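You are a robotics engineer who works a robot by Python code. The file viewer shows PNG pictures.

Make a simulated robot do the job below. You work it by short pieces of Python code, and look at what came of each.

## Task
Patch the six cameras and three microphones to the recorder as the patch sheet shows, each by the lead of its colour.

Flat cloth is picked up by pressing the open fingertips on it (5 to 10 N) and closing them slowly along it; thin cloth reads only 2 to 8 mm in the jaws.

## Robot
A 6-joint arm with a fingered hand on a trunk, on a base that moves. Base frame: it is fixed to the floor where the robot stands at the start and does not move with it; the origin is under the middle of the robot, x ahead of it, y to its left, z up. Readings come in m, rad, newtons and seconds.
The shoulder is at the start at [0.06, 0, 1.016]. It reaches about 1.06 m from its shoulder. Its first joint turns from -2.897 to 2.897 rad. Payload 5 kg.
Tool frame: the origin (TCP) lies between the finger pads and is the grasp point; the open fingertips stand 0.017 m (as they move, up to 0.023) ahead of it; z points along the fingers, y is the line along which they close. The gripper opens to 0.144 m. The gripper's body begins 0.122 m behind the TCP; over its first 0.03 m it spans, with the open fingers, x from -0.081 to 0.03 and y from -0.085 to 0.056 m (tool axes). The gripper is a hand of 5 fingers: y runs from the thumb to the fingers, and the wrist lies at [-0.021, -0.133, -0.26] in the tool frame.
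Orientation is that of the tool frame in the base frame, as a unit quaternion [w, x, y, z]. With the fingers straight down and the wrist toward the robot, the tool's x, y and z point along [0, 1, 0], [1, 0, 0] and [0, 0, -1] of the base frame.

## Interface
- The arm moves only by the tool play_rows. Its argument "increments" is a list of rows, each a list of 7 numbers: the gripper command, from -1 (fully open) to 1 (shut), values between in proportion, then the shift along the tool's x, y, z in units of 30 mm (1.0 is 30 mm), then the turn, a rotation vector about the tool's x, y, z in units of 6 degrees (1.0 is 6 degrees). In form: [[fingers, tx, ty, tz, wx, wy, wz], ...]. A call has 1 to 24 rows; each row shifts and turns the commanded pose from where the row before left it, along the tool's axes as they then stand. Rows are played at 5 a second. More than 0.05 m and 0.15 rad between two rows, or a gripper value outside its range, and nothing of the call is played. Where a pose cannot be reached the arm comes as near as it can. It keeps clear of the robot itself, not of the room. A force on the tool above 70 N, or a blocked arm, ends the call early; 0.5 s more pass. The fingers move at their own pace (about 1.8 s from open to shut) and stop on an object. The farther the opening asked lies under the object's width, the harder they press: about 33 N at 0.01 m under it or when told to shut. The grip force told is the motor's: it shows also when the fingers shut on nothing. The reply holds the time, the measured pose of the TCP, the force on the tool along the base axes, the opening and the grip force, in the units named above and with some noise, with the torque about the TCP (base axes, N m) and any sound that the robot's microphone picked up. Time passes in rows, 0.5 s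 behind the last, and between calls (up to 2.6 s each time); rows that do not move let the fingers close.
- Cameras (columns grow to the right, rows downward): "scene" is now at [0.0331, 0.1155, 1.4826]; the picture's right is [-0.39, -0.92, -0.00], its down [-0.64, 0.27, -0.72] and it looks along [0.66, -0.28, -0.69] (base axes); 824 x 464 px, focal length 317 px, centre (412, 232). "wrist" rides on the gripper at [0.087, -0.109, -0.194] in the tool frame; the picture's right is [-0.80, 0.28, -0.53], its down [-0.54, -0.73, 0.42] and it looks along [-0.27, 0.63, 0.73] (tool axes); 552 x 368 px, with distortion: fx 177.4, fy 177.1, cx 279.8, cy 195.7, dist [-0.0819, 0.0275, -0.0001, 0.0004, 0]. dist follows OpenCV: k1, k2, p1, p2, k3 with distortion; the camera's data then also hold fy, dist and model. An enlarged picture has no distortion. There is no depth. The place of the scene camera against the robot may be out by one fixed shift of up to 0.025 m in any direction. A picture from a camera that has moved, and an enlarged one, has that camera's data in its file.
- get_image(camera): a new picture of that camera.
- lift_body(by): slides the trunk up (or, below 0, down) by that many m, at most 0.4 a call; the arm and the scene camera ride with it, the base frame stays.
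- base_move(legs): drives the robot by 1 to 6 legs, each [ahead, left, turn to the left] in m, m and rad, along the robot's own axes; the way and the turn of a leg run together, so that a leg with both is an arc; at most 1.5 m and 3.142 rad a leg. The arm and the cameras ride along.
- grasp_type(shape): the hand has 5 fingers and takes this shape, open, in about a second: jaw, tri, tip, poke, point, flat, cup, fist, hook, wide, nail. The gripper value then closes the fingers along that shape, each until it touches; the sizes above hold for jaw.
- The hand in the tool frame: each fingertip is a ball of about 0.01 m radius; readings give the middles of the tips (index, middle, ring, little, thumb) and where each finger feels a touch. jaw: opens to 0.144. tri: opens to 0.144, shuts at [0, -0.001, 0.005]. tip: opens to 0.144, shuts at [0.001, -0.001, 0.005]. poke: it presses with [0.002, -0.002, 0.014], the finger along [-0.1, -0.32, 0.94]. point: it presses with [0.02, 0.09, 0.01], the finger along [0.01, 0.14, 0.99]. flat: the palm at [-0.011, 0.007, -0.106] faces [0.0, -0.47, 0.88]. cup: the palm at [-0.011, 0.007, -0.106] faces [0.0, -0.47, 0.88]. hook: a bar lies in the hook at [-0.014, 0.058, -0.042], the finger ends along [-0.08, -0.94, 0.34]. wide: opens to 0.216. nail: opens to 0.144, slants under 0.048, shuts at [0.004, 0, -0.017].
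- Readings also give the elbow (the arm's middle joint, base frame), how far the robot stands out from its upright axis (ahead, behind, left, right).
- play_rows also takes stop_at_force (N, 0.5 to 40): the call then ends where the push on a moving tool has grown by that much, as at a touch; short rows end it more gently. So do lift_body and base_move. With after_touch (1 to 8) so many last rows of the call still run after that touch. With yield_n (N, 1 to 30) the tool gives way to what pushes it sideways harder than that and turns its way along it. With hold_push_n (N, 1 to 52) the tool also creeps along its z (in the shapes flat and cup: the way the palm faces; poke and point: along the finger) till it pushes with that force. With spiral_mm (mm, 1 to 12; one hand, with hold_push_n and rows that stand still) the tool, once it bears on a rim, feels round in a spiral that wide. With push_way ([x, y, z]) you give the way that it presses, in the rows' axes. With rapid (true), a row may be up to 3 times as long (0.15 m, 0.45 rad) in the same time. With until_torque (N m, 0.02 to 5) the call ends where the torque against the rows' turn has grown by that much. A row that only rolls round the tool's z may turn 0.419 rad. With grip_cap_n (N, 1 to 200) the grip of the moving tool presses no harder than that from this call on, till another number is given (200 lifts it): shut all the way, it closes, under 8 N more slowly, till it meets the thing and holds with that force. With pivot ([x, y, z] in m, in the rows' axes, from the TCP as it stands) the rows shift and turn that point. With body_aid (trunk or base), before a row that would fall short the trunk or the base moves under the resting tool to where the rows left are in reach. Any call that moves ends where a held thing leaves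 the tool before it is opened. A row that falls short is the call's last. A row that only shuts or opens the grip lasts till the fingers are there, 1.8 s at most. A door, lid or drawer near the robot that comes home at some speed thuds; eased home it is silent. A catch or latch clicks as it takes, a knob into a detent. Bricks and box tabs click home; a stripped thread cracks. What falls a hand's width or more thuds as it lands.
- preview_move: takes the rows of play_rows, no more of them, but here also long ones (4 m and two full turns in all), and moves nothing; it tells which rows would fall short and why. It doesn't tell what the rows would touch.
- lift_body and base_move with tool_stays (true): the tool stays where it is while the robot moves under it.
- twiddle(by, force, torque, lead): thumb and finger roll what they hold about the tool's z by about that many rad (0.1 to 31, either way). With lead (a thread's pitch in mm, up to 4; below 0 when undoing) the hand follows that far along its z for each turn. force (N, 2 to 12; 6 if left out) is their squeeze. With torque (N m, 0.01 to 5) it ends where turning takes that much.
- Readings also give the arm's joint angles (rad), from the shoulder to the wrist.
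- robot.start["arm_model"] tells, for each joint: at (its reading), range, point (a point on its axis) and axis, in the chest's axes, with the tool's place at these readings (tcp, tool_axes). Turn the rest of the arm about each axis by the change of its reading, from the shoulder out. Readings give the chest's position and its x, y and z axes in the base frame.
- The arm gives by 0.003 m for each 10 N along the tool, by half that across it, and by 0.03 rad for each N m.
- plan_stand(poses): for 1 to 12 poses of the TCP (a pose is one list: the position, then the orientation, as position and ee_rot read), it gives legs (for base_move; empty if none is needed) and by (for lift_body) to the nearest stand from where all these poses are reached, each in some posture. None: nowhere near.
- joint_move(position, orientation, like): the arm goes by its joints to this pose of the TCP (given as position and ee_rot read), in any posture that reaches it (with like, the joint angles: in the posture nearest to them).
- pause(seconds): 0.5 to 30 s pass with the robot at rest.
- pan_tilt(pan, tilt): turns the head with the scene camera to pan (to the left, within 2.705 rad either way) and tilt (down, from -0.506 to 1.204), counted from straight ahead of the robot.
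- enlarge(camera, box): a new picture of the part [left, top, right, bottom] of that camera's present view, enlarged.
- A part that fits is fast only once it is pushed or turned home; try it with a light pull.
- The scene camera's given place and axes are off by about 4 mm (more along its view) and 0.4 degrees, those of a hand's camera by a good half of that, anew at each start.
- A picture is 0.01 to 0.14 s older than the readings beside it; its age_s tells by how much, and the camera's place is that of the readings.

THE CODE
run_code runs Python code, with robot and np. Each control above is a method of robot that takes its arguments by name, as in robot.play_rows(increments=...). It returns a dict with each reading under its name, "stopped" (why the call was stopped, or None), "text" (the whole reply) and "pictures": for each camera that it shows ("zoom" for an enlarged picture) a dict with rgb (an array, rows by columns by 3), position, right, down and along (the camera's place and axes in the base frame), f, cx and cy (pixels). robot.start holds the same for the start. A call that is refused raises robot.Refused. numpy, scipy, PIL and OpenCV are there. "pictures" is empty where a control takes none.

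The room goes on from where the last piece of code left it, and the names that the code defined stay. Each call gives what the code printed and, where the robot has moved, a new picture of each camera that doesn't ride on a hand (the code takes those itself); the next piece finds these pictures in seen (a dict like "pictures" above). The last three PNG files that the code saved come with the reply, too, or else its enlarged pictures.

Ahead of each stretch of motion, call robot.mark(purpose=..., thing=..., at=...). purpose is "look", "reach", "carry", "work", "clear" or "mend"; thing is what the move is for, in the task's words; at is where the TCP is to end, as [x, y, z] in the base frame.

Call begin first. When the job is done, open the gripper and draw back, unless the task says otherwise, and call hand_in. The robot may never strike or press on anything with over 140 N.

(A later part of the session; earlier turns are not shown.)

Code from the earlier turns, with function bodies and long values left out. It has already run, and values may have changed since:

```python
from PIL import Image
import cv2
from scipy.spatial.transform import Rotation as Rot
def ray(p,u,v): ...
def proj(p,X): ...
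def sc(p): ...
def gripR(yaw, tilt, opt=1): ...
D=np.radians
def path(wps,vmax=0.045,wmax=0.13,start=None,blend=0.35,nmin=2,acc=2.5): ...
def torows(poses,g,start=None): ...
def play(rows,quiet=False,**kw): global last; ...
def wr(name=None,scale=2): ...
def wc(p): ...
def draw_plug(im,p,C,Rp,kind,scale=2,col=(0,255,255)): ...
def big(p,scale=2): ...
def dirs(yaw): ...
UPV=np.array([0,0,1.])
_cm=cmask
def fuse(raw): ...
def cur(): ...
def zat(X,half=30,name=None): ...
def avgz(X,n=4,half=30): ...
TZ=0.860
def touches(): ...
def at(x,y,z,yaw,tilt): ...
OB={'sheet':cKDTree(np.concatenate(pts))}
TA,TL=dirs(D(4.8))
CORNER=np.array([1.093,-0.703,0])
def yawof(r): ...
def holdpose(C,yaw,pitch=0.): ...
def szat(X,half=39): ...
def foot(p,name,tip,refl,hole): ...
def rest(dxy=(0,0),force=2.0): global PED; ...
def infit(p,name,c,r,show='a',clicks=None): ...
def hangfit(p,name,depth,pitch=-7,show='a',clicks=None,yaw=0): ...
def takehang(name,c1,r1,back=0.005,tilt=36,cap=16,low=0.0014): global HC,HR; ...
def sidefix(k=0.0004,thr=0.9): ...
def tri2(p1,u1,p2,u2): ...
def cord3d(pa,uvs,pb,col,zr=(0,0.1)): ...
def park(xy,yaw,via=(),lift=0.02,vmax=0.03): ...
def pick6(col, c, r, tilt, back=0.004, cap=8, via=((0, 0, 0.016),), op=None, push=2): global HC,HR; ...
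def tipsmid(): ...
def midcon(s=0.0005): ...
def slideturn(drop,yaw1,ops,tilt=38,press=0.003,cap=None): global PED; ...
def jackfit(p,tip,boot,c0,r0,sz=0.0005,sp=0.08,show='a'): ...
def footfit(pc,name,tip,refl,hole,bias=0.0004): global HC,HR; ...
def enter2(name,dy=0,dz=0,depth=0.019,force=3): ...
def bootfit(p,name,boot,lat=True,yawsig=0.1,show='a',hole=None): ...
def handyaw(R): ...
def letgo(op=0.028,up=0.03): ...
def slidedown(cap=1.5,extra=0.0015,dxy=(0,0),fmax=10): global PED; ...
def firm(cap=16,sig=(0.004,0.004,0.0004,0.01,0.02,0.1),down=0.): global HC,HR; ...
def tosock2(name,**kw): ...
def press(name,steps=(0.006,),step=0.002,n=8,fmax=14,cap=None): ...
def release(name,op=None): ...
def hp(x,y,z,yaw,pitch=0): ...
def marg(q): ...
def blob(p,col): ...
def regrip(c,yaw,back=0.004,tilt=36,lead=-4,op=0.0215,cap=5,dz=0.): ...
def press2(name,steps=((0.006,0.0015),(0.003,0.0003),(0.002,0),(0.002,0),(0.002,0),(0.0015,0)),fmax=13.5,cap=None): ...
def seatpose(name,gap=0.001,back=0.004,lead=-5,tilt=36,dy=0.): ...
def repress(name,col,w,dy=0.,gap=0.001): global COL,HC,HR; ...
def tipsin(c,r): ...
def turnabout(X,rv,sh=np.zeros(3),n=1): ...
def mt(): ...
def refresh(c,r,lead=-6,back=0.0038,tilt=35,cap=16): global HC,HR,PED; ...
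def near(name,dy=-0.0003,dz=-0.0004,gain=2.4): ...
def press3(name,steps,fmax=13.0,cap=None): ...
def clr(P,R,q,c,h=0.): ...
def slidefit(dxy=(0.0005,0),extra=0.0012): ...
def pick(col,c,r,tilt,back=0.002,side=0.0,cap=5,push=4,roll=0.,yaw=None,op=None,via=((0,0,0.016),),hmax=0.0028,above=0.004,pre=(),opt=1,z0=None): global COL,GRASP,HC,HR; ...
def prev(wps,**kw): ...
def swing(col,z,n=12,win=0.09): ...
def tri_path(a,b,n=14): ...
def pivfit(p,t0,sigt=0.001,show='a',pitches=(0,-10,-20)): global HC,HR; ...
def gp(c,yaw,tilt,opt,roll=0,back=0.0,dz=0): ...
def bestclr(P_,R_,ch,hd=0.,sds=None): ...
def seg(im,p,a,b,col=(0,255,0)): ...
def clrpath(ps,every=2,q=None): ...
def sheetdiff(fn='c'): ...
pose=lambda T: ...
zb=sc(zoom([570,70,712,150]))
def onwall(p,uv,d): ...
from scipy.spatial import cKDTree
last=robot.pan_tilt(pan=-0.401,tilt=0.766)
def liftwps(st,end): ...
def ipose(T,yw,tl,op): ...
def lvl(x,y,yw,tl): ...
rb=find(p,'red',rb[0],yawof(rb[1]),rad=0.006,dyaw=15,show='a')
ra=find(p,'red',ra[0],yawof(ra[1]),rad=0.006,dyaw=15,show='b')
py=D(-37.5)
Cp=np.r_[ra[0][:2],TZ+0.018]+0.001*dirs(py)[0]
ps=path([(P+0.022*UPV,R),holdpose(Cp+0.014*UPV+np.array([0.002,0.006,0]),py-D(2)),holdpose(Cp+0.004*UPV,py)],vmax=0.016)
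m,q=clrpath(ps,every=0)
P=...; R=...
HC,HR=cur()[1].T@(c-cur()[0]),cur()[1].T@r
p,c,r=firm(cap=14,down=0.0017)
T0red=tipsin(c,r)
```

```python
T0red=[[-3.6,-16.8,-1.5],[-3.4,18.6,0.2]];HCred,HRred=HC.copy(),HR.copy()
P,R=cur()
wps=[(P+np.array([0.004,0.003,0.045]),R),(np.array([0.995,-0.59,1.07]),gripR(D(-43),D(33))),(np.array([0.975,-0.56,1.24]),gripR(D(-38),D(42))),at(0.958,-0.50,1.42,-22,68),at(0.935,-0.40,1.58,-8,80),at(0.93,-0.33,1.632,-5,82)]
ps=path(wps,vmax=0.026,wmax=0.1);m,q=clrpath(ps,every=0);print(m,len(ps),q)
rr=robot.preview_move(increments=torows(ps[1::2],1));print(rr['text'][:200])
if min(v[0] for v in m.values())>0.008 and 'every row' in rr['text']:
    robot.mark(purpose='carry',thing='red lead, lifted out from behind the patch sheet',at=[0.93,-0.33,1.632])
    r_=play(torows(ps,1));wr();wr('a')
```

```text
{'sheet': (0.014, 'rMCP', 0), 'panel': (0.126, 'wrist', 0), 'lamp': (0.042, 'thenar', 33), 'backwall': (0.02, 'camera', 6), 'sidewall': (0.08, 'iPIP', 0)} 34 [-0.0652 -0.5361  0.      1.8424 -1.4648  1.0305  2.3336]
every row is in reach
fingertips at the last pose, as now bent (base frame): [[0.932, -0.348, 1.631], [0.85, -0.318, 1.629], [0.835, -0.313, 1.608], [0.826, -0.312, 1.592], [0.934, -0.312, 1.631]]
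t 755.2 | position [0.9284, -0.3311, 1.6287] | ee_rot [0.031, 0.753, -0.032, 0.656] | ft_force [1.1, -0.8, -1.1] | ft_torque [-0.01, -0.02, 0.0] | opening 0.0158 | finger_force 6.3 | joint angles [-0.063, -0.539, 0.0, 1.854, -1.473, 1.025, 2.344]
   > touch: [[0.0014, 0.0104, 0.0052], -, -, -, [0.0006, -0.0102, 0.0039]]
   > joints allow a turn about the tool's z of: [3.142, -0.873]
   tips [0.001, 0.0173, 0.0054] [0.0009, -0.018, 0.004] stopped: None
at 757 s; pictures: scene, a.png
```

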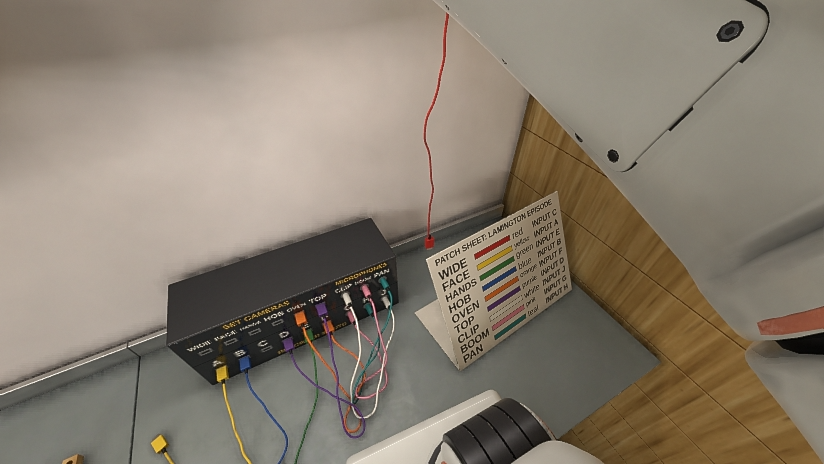

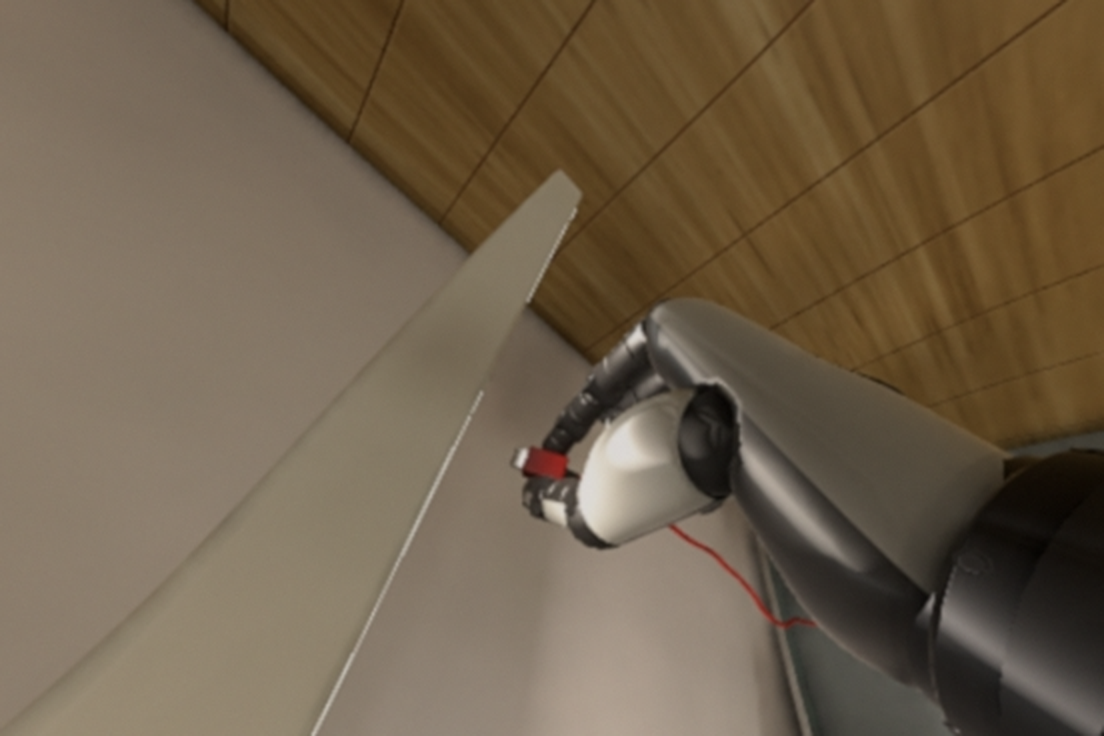

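```python
W=wc(fuse(wr()));print(W['position'])
try:
    print('lamp corner',tri2(zb,(1165,615),W,(583,195)),tri2(zb,(1200,388),W,(560,170)))
except Exception as e: print(e)
P,R=cur();Hc=P+R@HC;xs=[]
for i in range(8):
    s=sc(robot.get_image(camera='scene')['pictures']['scene']);m=_cm(s['rgb'],'red').astype(float);m[:200]=0;m[275:]=0;m[:,:390]=0;m[:,462:]=0
    d=cv2.GaussianBlur(m,(0,0),2.5);v,u=np.unravel_index(d.argmax(),d.shape);o,dd=ray(s,u+.5,v+.5);t=(Hc[0]-0.025-o[0])/dd[0];xs.append(o+dd*t)
print(np.array(xs).round(3),np.mean(xs,0))
```

```text
[ 0.7579 -0.2042  1.743 ]
lamp corner (array([ 0.8627, -0.5315,  1.7211]), np.float64(7.695983990582232e-05)) (array([ 0.8625, -0.5297,  1.7486]), np.float64(0.00012516579356659468))
[[ 0.91  -0.35   1.064]
 [ 0.91  -0.322  1.068]
 [ 0.91  -0.35   1.068]
 [ 0.91  -0.317  1.059]
 [ 0.91  -0.352  1.07 ]
 [ 0.91  -0.317  1.059]
 [ 0.91  -0.349  1.075]
 [ 0.91  -0.32   1.058]] [ 0.9099 -0.3345  1.0651]
at 765 s; pictures: none, as the robot has not moved
```

```python
g_=np.array([[*(CORNER-TA*d+TL*l)[:2],z] for d in np.arange(0,0.221,0.01) for l in np.arange(0.17,1.7,0.01) for z in(1.714,1.735,1.755)]);OB['lamp']=cKDTree(g_)
robot.mark(purpose='look',thing='floor to the left and behind, for the base',at=list(map(float,cur()[0])))
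last=robot.pan_tilt(pan=2.2,tilt=0.9)
s=sc(robot.get_image(camera='scene')['pictures']['scene']);im=big(s).copy()
for cx,cy,col in((-0.02,0.38,(255,0,0)),(0,0,(0,255,0))):
    for z in(0.0,0.86):
        t=np.linspace(0,2*np.pi,60);X=np.c_[cx+0.32*np.cos(t),cy+0.32*np.sin(t),np.full(60,z)];ok=(X-s['position'])@s['along']>0.05
        for u in proj(s,X[ok])*2: cv2.circle(im,(int(np.clip(u[0],-9999,9999)),int(np.clip(u[1],-9999,9999))),3 if z==0 else 1,col,-1)
Image.fromarray(im).save('a.png')
```

```text
at 768 s; pictures: scene, a.png
```

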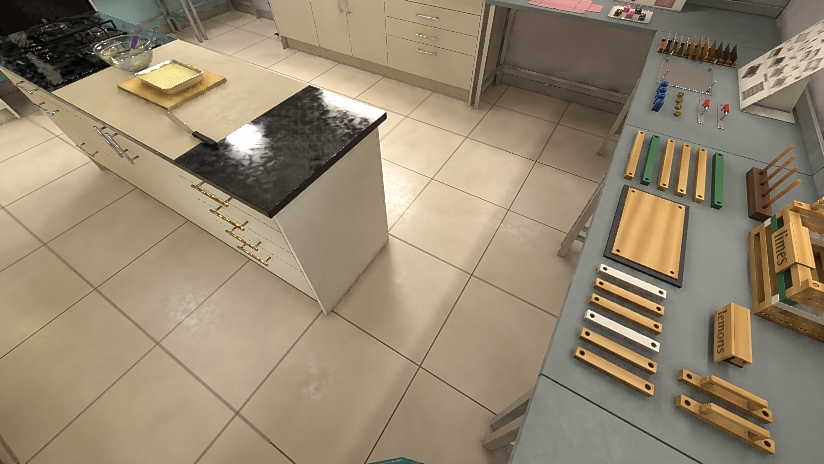

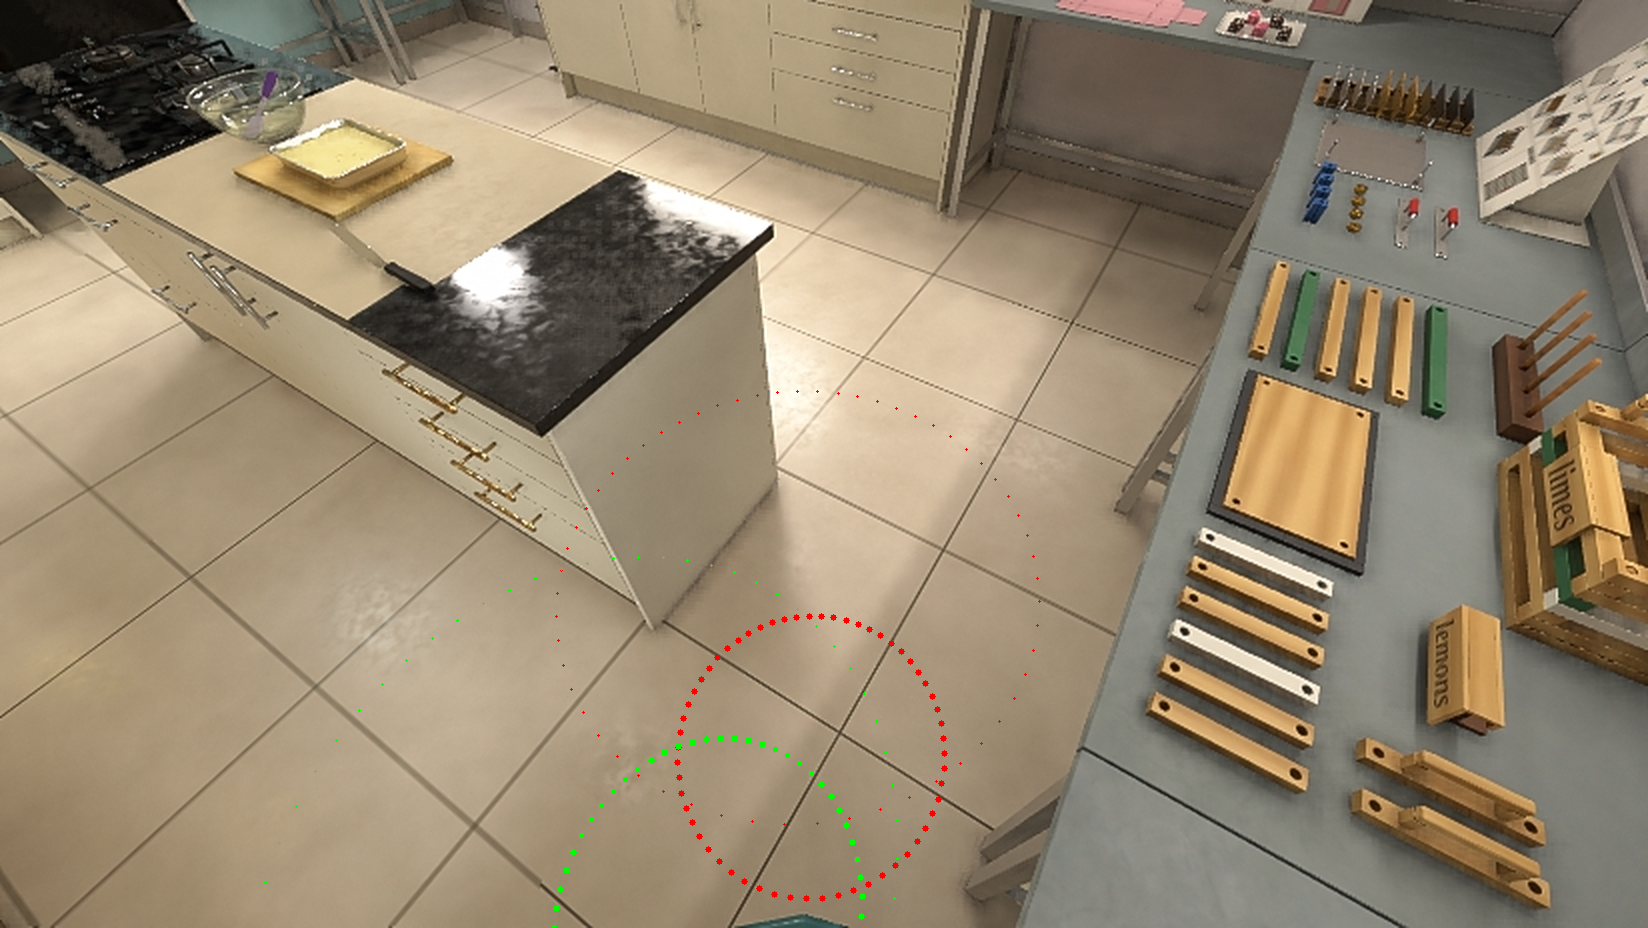

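```python
last=robot.pan_tilt(pan=-0.401,tilt=0.766)
robot.mark(purpose='carry',thing='red lead, over the recorder to the front',at=[0.49,0.33,1.668])
A_=at(0.878,-0.215,1.666,-5,84);ps=tri_path(cur(),A_,14);m,q=clrpath(ps,every=0);print(m,q)
rr=robot.preview_move(increments=torows(ps,1));print(rr['text'][:200])
if min(v[0] for v in m.values())>0.012 and 'every row' in rr['text']:
    r_=play(torows(ps,1));wr();wr('a')
```

```text
{'sheet': (0.44, 'palm', 0), 'panel': (0.519, 'palm', 0), 'lamp': (0.017, 'tMCP', 13), 'backwall': (0.132, 'ttip', 0), 'sidewall': (0.341, 'iPIP', 0)} [-0.6057 -0.5351  0.      1.7722 -1.9141  1.6578  2.2216]
every row is in reach
fingertips at the last pose, as now bent (base frame): [[0.881, -0.232, 1.668], [0.794, -0.203, 1.665], [0.782, -0.199, 1.642], [0.773, -0.196, 1.626], [0.883, -0.196, 1.669]]
t 774.4 | position [0.8776, -0.213, 1.6672] | ee_rot [0.029, 0.743, -0.037, 0.668] | ft_force [0.0, -0.1, -0.3] | ft_torque [0.02, -0.01, 0.04] | opening 0.0147 | finger_force 6.9 | joint angles [-0.611, -0.525, 0.0, 1.761, -1.92, 1.674, 2.217]
   > touch: [[0.0015, 0.0099, 0.006], -, -, -, [0.0007, -0.01, 0.0046]]
   > joints allow a turn about the tool's z of: [2.618, -0.873]
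   tips [0.0014, 0.0182, 0.0058] [0.0013, -0.0185, 0.0038] stopped: None
at 775 s; pictures: scene, a.png
```

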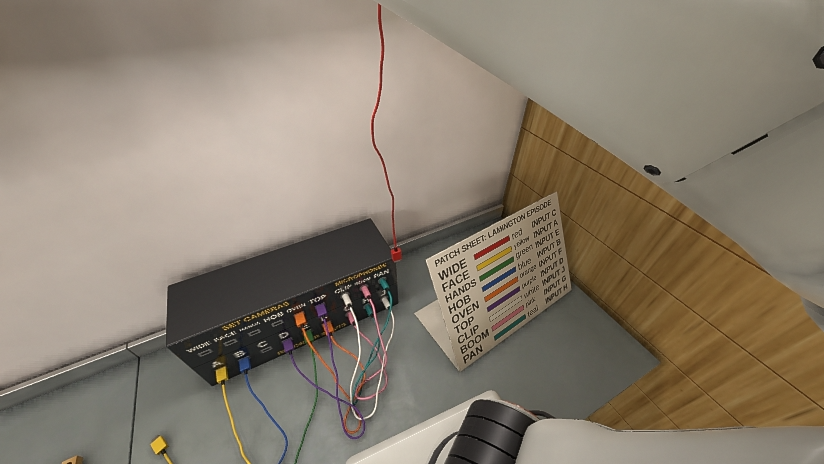

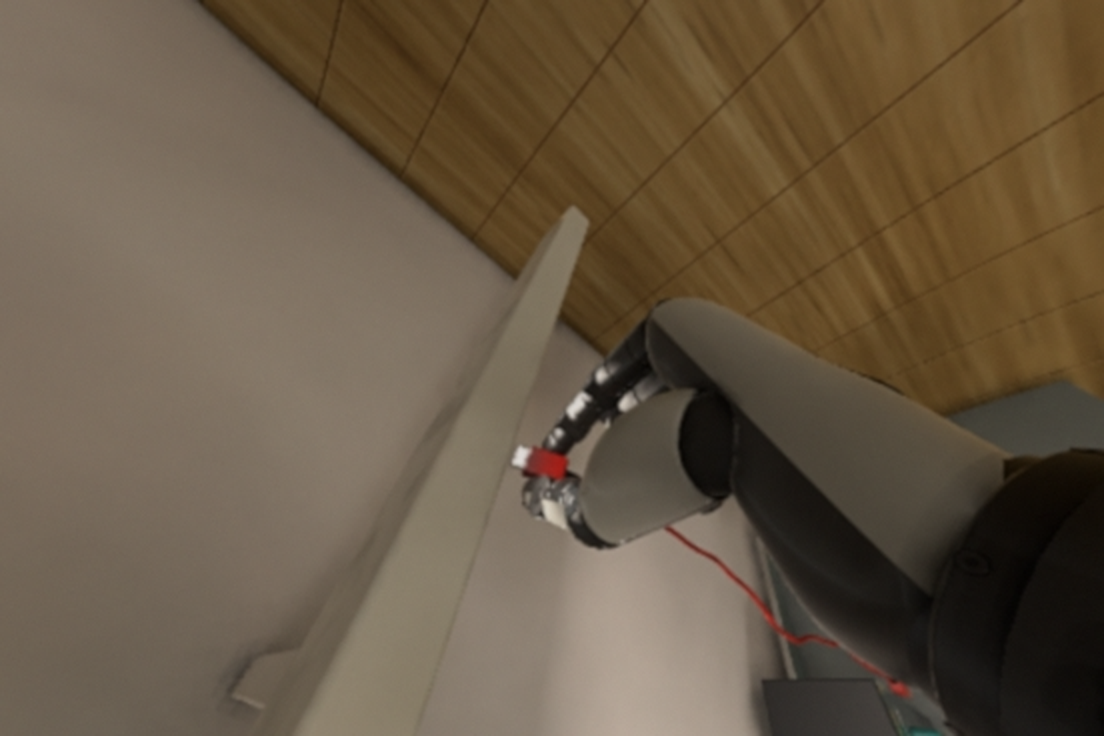

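```python
last=robot.base_move(legs=[[-0.38,0.2,0.0],[0.0,0.35,0.0]]);print(last['stopped'],last['position'],last['robot x, y, heading'],last['chest position'],last['finger_force'])
wr();wr('a')
```

```text
None [0.495, 0.3327, 1.6678] [-0.0024, 0.3551, 0.007] [-0.0011, 0.3558, 1.1775] 5.9
at 781 s; pictures: scene, a.png
```

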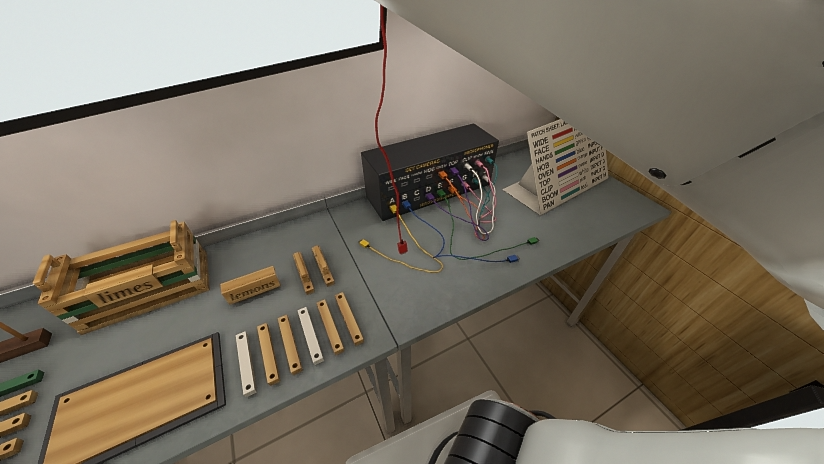

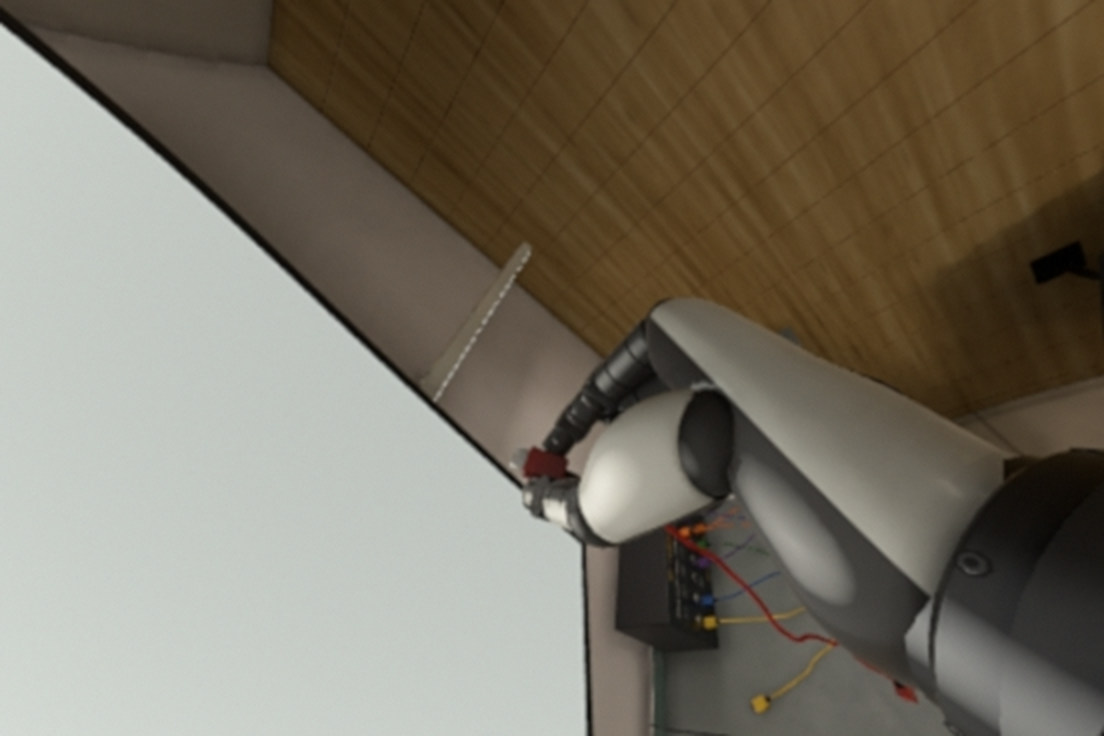

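```python
s=szat(np.array([0.66,0.1,0.87]),62)
def topmap(s,x0=0.38,x1=0.92,y0=-0.3,y1=0.46,res=0.0006,fn='a',z=TZ+0.002):
    xs=np.arange(x1,x0,-res);ys=np.arange(y1,y0,-res);Y,X=np.meshgrid(ys,xs);u=proj(s,np.c_[X.ravel(),Y.ravel(),np.full(X.size,z)]).astype(np.float32)
    im=cv2.remap(s['rgb'],u[:,0].reshape(X.shape)-.5,u[:,1].reshape(X.shape)-.5,cv2.INTER_LINEAR);im=np.clip(im*1.25,0,255).astype(np.uint8)
    for x in np.arange(np.ceil(x0*10)/10,x1,0.1): v=int((x1-x)/res);im[v,::4]=255;cv2.putText(im,'%.1f'%x,(2,v-3),0,0.5,(255,255,255),1)
    for y in np.arange(np.ceil(y0*10)/10,y1,0.1): v=int((y1-y)/res);im[::4,min(v,im.shape[1]-1)]=255;cv2.putText(im,'%.1f'%y,(v+2,14),0,0.5,(255,255,255),1)
    Image.fromarray(im).save(fn+'.png')
topmap(s)
P,R=cur();Hc=P+R@HC;g0=Hc+np.array([-0.025,0,-0.565]);z1=szat(g0,22);Image.fromarray(big(z1)).resize((1236,696)).save('b.png')
```

```text
at 788 s; pictures: a.png, b.png
```

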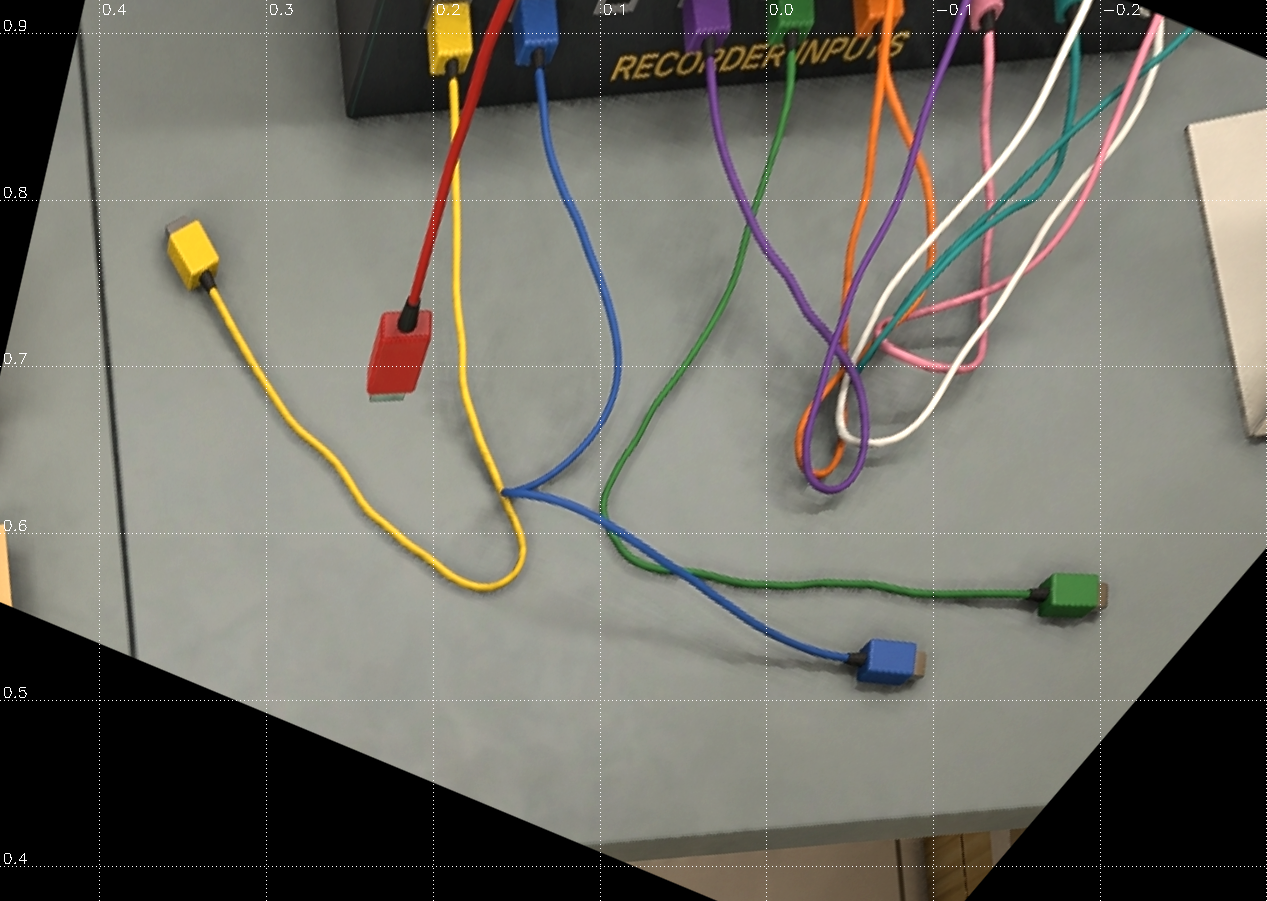

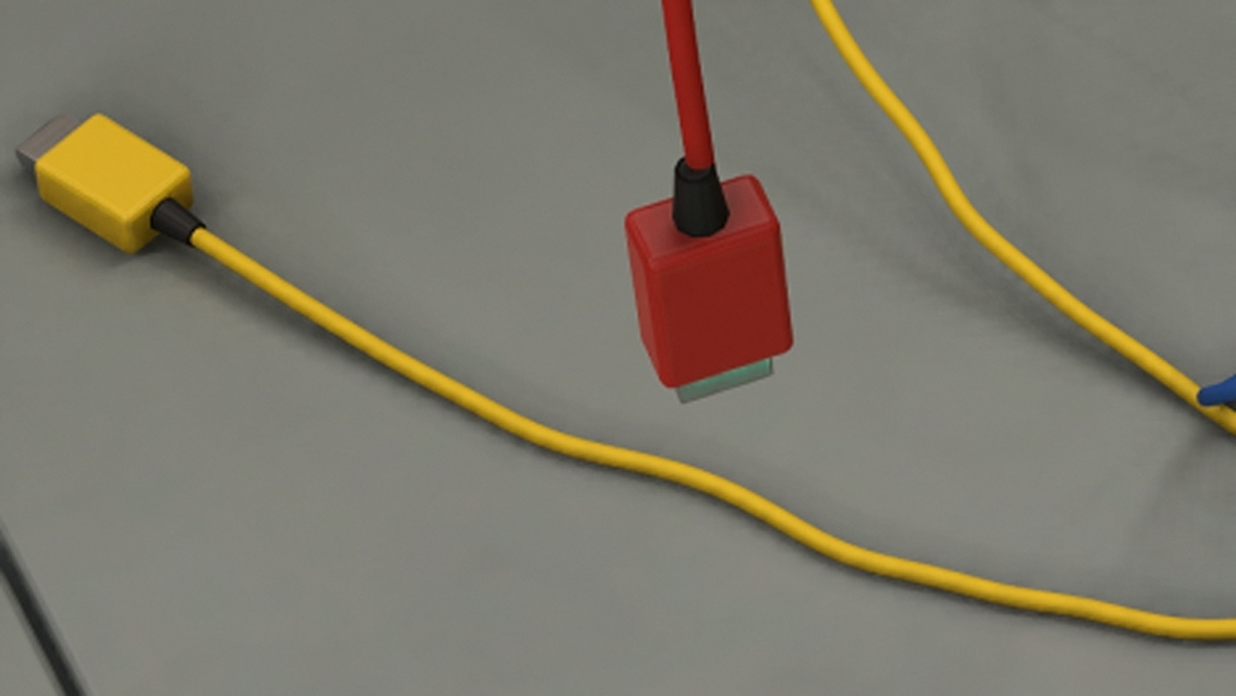

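```python
A_=at(0.485,0.065,1.475,50,62)
ps1=tri_path(cur(),A_,21)
ps2=path([at(0.51,0.125,1.44,50,62),at(0.545,0.205,1.405,48,58),at(0.58,0.29,1.335,38,50)],start=A_,vmax=0.018)
m,q=clrpath(ps1+ps2,every=4);print(m)
rr=robot.preview_move(increments=torows((ps1+ps2)[1::2],1));print(rr['text'][:400])
o=swing('red',1.668-0.565,n=6)
```

```text
0 [0.495 0.331 1.667] [-0.6  -0.54  0.    1.77 -1.9   1.64  2.22] e0.0000 {}
4 [0.494 0.302 1.646] [-0.4  -0.66  0.    1.87 -1.62  1.31  2.21] e0.0000 {}
8 [0.491 0.235 1.597] [ 0.39 -0.76  0.    1.99 -0.18  0.58  1.27] e0.0000 {}
12 [0.488 0.143 1.531] [ 1.03 -0.45  0.    1.9   0.83  1.18 -0.25] e0.0000 {}
16 [0.486 0.084 1.489] [ 1.15 -0.17  0.    1.71  0.75  1.52 -0.6 ] e0.0000 {}
20 [0.485 0.065 1.475] [ 1.16 -0.07  0.    1.62  0.69  1.61 -0.68] e0.0000 {}
24 [0.504 0.11  1.449] [ 1.07 -0.16  0.    1.78  0.75  1.47 -0.65] e0.0000 {}
28 [0.529 0.168 1.421] [ 0.92 -0.28  0.    1.93  0.8   1.25 -0.54] e0.0000 {}
32 [0.553 0.224 1.389] [ 0.71 -0.39  0.    2.06  0.77  0.95 -0.32] e0.0000 {}
36 [0.574 0.275 1.348] [ 0.43 -0.46  0.    2.17  0.52  0.59  0.19] e0.0000 {}
38 [0.58  0.29  1.335] [ 0.34 -0.47  0.    2.2   0.33  0.5   0.45] e0.0000 {}
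{'sheet': (0.526, 'lMCP', 25), 'panel': (0.362, 'itip', 38), 'lamp': (0.275, 'ttip', 0), 'backwall': (0.42, 'itip', 38), 'sidewall': (0.683, 'wrist', 20)}
would fall short: row 4, 5, 6, 7, 8, 9, 10, 11, 12, 13, 14, 15, 16, 17, 18, 19 (row 4: the arm would meet the robot's body; short by 0.032 m and 0.105 rad; another posture of the arm reaches the last pose; with body_aid the robot looks for a place from which the rows are in reach)
fingertips at the last pose, as now bent (base frame): [[0.593, 0.275, 1.336], [0.519, 0.243, 1.383], [0.5, 0.231, 1.3
[[0.    0.475 0.337]
 [0.    0.481 0.33 ]
 [0.    0.479 0.333]
 [0.    0.479 0.333]
 [0.    0.479 0.333]
 [0.    0.479 0.333]]
mean [0.479 0.333] expected [0.432 0.336 1.103]
at 793 s; pictures: scene
```

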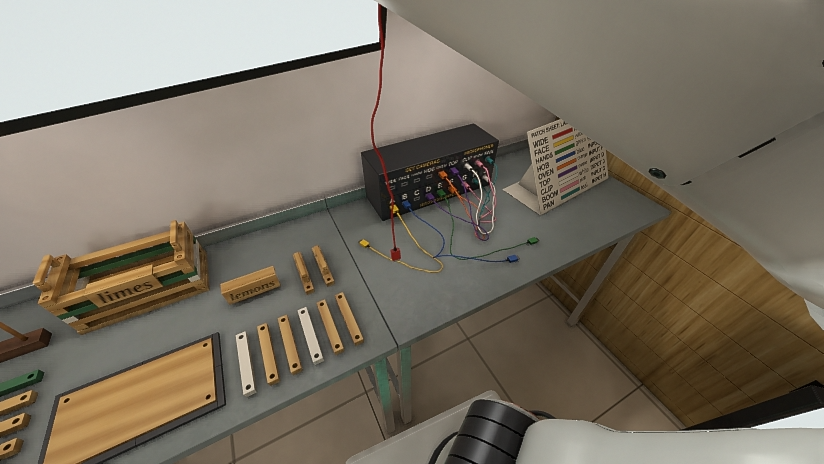

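```python
def smooth(wps,n,start=None):
    ps=path(wps,vmax=0.004,wmax=0.02,start=start,acc=1);st=start or cur();ps=[st]+ps
    v=np.minimum(np.minimum(np.arange(n)+0.5,n-np.arange(n)-0.5),7);u=np.cumsum(v)/v.sum()*(len(ps)-1)
    out=[]
    for x in u:
        i=min(int(x),len(ps)-2);f=x-i;out.append((ps[i][0]*(1-f)+ps[i+1][0]*f,ps[i][1]@Rot.from_rotvec(Rot.from_matrix(ps[i][1].T@ps[i+1][1]).as_rotvec()*f).as_matrix()))
    return out
A_=at(0.505,0.085,1.462,42,42)
ps1=smooth([at(0.545,0.25,1.60,0,68),at(0.53,0.14,1.51,20,50),A_],21)
ps2=path([at(0.53,0.14,1.425,44,42),at(0.565,0.215,1.39,42,40),at(0.60,0.29,1.325,32,38)],start=A_,vmax=0.018)
m,q=clrpath(ps1+ps2,every=4);print(m)
rr=robot.preview_move(increments=torows((ps1+ps2)[1::2],1));print(rr['text'][:300])
```

```text
0 [0.496 0.331 1.667] [-0.6  -0.53  0.    1.77 -1.9   1.65  2.22] e0.0000 {}
4 [0.514 0.302 1.643] [-0.42 -0.55  0.    1.77 -1.67  1.45  2.16] e0.0000 {}
8 [0.541 0.237 1.589] [-0.   -0.53  0.    1.76 -1.1   1.08  1.82] e0.0000 {}
12 [0.533 0.162 1.528] [ 0.52 -0.47  0.    1.76 -0.19  0.9   0.85] e0.0000 {}
16 [0.514 0.104 1.478] [ 0.87 -0.28  0.    1.66  0.31  1.18 -0.08] e0.0000 {}
20 [0.505 0.085 1.462] [ 0.95 -0.19  0.    1.59  0.35  1.33 -0.34] e0.0000 {}
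24 [0.525 0.128 1.433] [ 0.84 -0.25  0.    1.72  0.37  1.2  -0.27] e0.0000 {}
28 [0.551 0.185 1.404] [ 0.65 -0.32  0.    1.84  0.3   1.01 -0.05] e0.0000 {}
32 [0.576 0.238 1.37 ] [ 0.42 -0.37  0.    1.95  0.07  0.8   0.37] e0.0000 {}
36 [0.598 0.285 1.329] [ 0.18 -0.37  0.    2.03 -0.37  0.69  0.99] e0.0000 {}
37 [0.6   0.29  1.325] [ 0.15 -0.36  0.    2.04 -0.43  0.69  1.06] e0.0000 {}
{'sheet': (0.537, 'iDIP', 22), 'panel': (0.342, 'itip', 37), 'lamp': (0.259, 'ttip', 6), 'backwall': (0.402, 'itip', 37), 'sidewall': (0.729, 'lMCP', 20)}
would fall short: row 7, 8, 9, 10, 11, 12, 13, 14, 15, 16 (row 7: the arm would meet the robot's body; short by 0.029 m and 0.105 rad; another posture of the arm reaches the last pose; with body_aid the robot looks for a place from which the rows are in reach)
fingertips at the last pose, as now ben
at 793 s; pictures: scene
```

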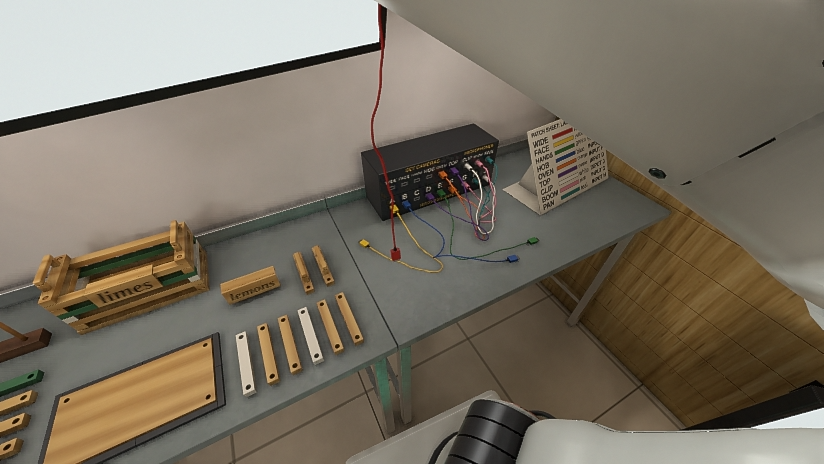

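```python
robot.mark(purpose='carry',thing='red lead, far plug laid on the table',at=[0.6,0.29,1.325])
last=robot.base_move(legs=[[0.03,-0.03,-0.42]]);print(last['stopped'],last['position'],last['robot x, y, heading'],last['finger_force'])
last=robot.pan_tilt(pan=0.05,tilt=0.8)
A_=at(0.51,0.09,1.458,52,38)
ps1=smooth([at(0.53,0.10,1.58,-8,62),at(0.525,0.095,1.50,25,44),A_],21)
ps2=path([at(0.533,0.14,1.422,54,38),at(0.565,0.215,1.388,52,38),at(0.60,0.29,1.325,38,36)],start=A_,vmax=0.018)
m,q=clrpath(ps1+ps2,every=4);print(m)
rr=robot.preview_move(increments=torows((ps1+ps2)[1::2],1));print(rr['text'][:300])
```

```text
None [0.465, 0.0966, 1.6694] [0.0198, 0.3208, -0.415] 6.3
0 [0.467 0.097 1.668] [-0.6  -0.53  0.    1.76 -1.9   1.65  2.21] e0.0000 {}
4 [0.491 0.098 1.634] [-0.5  -0.55  0.    1.77 -1.62  1.44  2.1 ] e0.0000 {}
8 [0.528 0.099 1.567] [-0.18 -0.53  0.    1.75 -0.91  1.07  1.56] e0.0000 {}
12 [0.525 0.095 1.508] [ 0.21 -0.46  0.    1.73 -0.07  1.06  0.51] e0.0000 {}
16 [0.514 0.091 1.47 ] [ 0.42 -0.32  0.    1.66  0.26  1.32 -0.25] e0.0000 {}
20 [0.51  0.09  1.458] [ 0.46 -0.26  0.    1.63  0.3   1.44 -0.46] e0.0000 {}
24 [0.53  0.134 1.427] [ 0.34 -0.31  0.    1.75  0.32  1.3  -0.38] e0.0000 {}
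28 [0.556 0.194 1.398] [ 0.13 -0.38  0.    1.88  0.27  1.08 -0.13] e0.0000 {}
32 [0.581 0.249 1.36 ] [-0.15 -0.43  0.    2.   -0.01  0.82  0.42] e0.0000 {}
36 [0.6   0.29  1.325] [-0.4  -0.41  0.    2.07 -0.48  0.76  1.06] e0.0000 {}
{'sheet': (0.528, 'rPIP', 24), 'panel': (0.341, 'itip', 36), 'lamp': (0.291, 'ttip', 6), 'backwall': (0.4, 'iDIP', 36), 'sidewall': (0.724, 'lMCP', 20)}
every row is in reach
fingertips at the last pose, as now bent (base frame): [[0.612, 0.273, 1.324], [0.549, 0.249, 1.389], [0.528, 0.236, 1.382], [0.512, 0.226, 1.379], [0.589, 0.3, 1.325]]
at 798 s; pictures: scene
```

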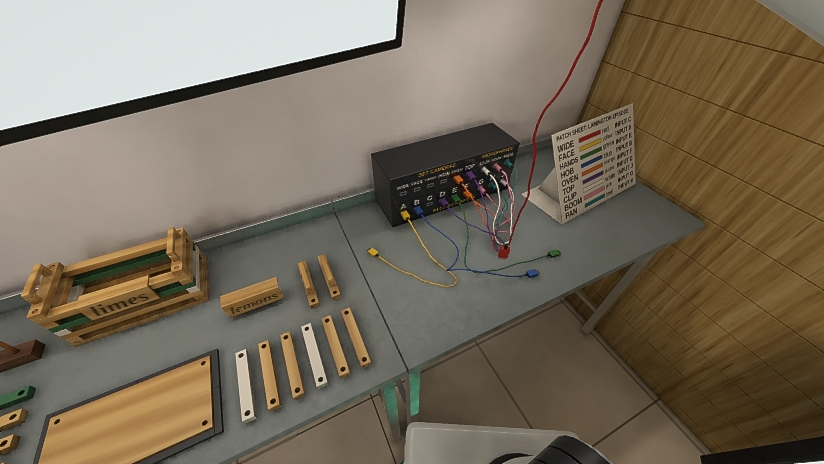

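```python
r_=play(torows(ps1,1))
P,R=cur();Hc=P+R@HC;g0=Hc-0.055*dirs(D(52))[0]+np.array([0,0,-0.535]);z1=szat(g0,30);Image.fromarray(big(z1)).resize((1236,696)).save('b.png');print(g0)
o=swing('red',g0[2],n=6)
```

```text
t 806.5 | position [0.5093, 0.0888, 1.4569] | ee_rot [-0.143, 0.849, 0.415, 0.295] | ft_force [-0.7, -1.5, 0.2] | ft_torque [0.02, -0.04, -0.02] | opening 0.0142 | finger_force 5.8 | joint angles [0.463, -0.257, 0.0, 1.63, 0.3, 1.44, -0.464]
   > touch: [[0.0004, 0.0124, 0.006], -, -, -, [0.0015, -0.0085, 0.005]]
   > joints allow a turn about the tool's z of: [1.571, -1.745]
   tips [0.0014, 0.0182, 0.0058] [0.0019, -0.0181, 0.0044] stopped: None
[0.4801 0.0505 0.9198]
[[0.    0.492 0.059]
 [0.    0.465 0.031]
 [0.    0.491 0.072]
 [0.    0.467 0.026]
 [0.    0.488 0.083]
 [0.    0.471 0.02 ]]
mean [0.479 0.049] expected [0.472 0.039 0.92 ]
at 813 s; pictures: scene, b.png
```

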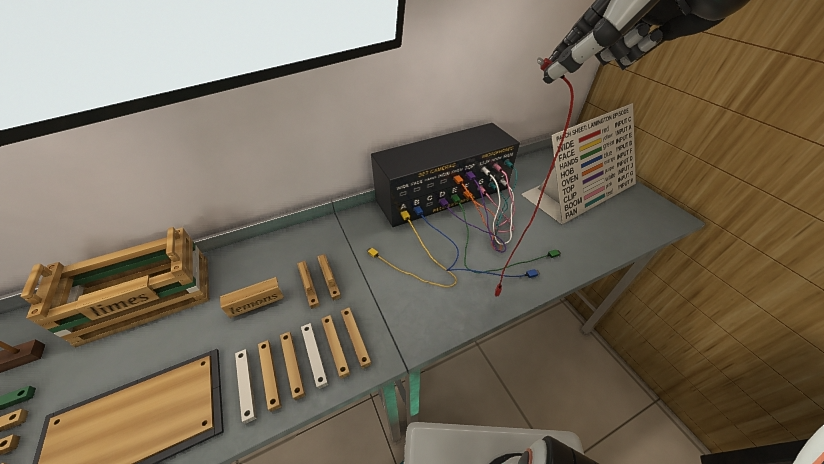

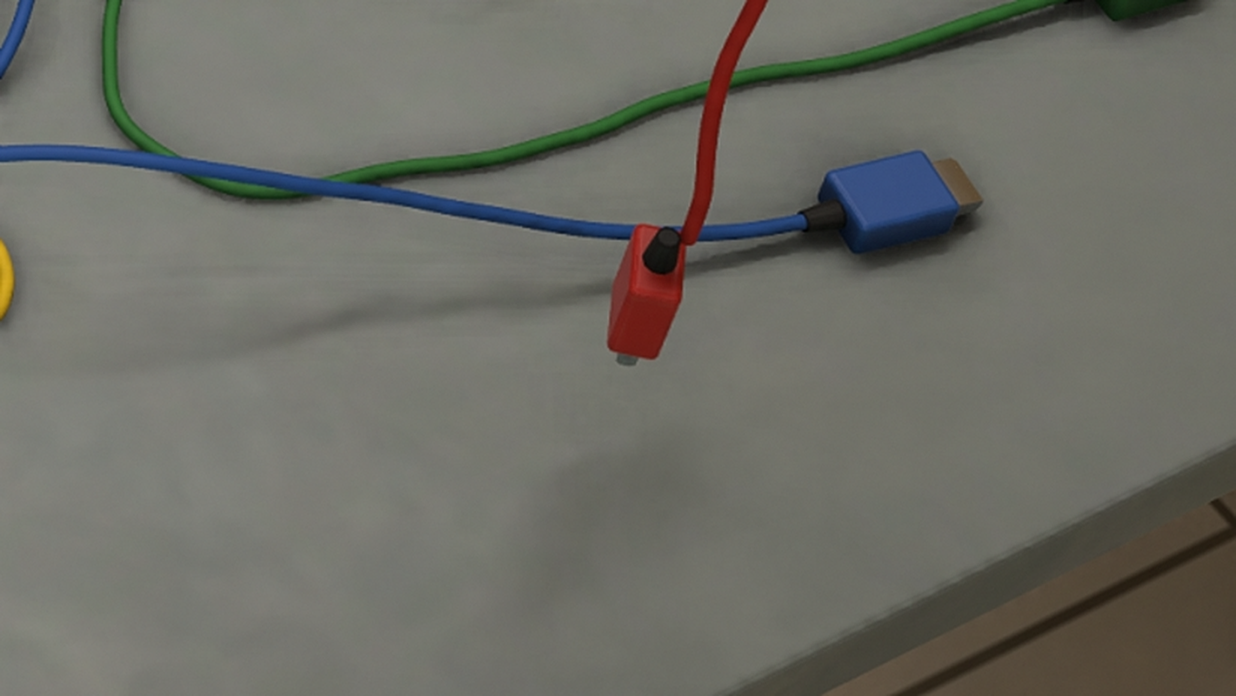

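```python
ps2=path([at(0.514,0.11,1.425,54,38),at(0.535,0.17,1.408,54,38),at(0.56,0.235,1.378,52,38),at(0.59,0.30,1.32,40,36)],vmax=0.014)
m,q=clrpath(ps2,every=0);rr=robot.preview_move(increments=torows(ps2[1::2],1));print(len(ps2),rr['text'][:100])
if 'every row' in rr['text']:
    r_=play(torows(ps2,1))
    z1=szat(np.array([0.52,0.13,0.87]),36);Image.fromarray(big(z1)).resize((1236,696)).save('b.png')
```

```text
22 every row is in reach
fingertips at the last pose, as now bent (base frame): [[0.605, 0.289, 1.315],
t 821.8 | position [0.5893, 0.2988, 1.3198] | ee_rot [-0.105, 0.893, 0.328, 0.29] | ft_force [-0.1, -0.3, 0.8] | ft_torque [-0.01, -0.02, 0.03] | opening 0.0147 | finger_force 6.9 | joint angles [-0.405, -0.443, 0.0, 2.101, -0.443, 0.742, 1.012]
   > touch: [[0.0009, 0.0099, 0.0051], -, -, -, [0.0015, -0.01, 0.0052]]
   > joints allow a turn about the tool's z of: [3.491, -0.175]
   tips [0.0014, 0.0182, 0.0058] [0.0016, -0.019, 0.0048] stopped: None
at 822 s; pictures: scene, b.png
```

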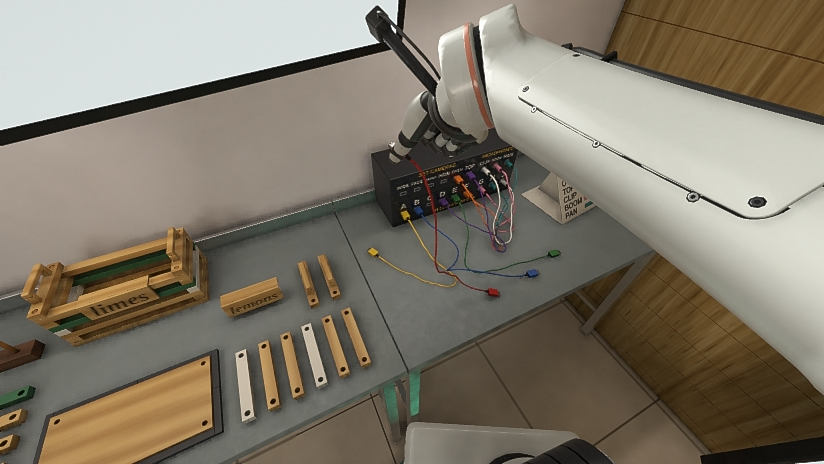

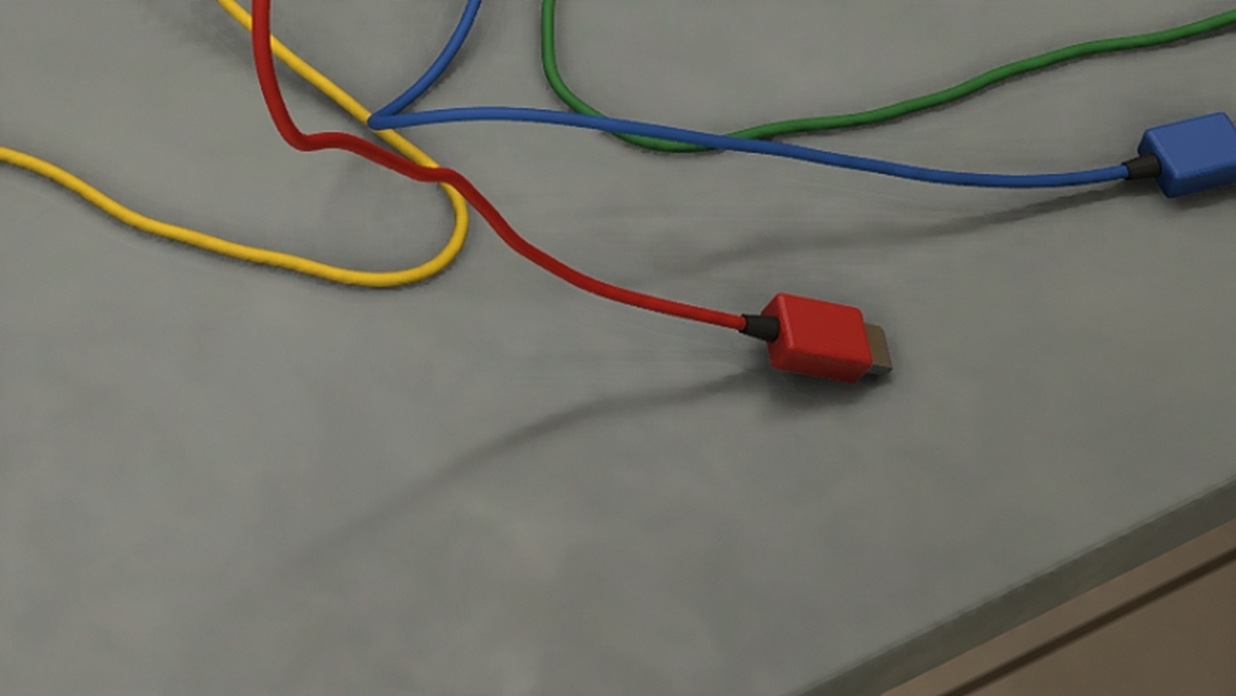

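```python
P,R=cur();wr();p=avgz(P+R@HC,3,24)
res=pivfit(p,T0red,pitches=(-5,-20,-35))
for c,r in res: print('in-hand tilt',np.degrees(np.arcsin((R.T@r)[2,0])).round(1),'rel yaw',np.degrees(yawof(r)-handyaw(R)).round(1))
```

```text
red centre [0.5929 0.3043 1.317 ] yaw,pitch(down+),roll [ 40.3 -27.6  -1. ] n [598] rms mm [0.51] moved mm [-1.4  1.5  0.4]
   tips in plug (index, thumb) [[-2.3, -19.2, -1.0], [-2.3, 18.0, 0.7]] grip 6.9
red centre [0.5929 0.3043 1.317 ] yaw,pitch(down+),roll [ 40.3 -27.6  -1. ] n [598] rms mm [0.51] moved mm [-1.2  1.5 -0.2]
   tips in plug (index, thumb) [[-2.3, -19.2, -1.0], [-2.3, 18.0, 0.6]] grip 6.9
red centre [0.5929 0.3043 1.317 ] yaw,pitch(down+),roll [ 40.4 -27.7  -1. ] n [598] rms mm [0.51] moved mm [-1.2  1.5 -0.8]
   tips in plug (index, thumb) [[-2.3, -19.2, -1.0], [-2.3, 18.0, 0.6]] grip 6.9
in-hand tilt 8.4 rel yaw 0.0
in-hand tilt 8.3 rel yaw 0.0
in-hand tilt 8.2 rel yaw 0.1
at 822 s; pictures: a.png
```

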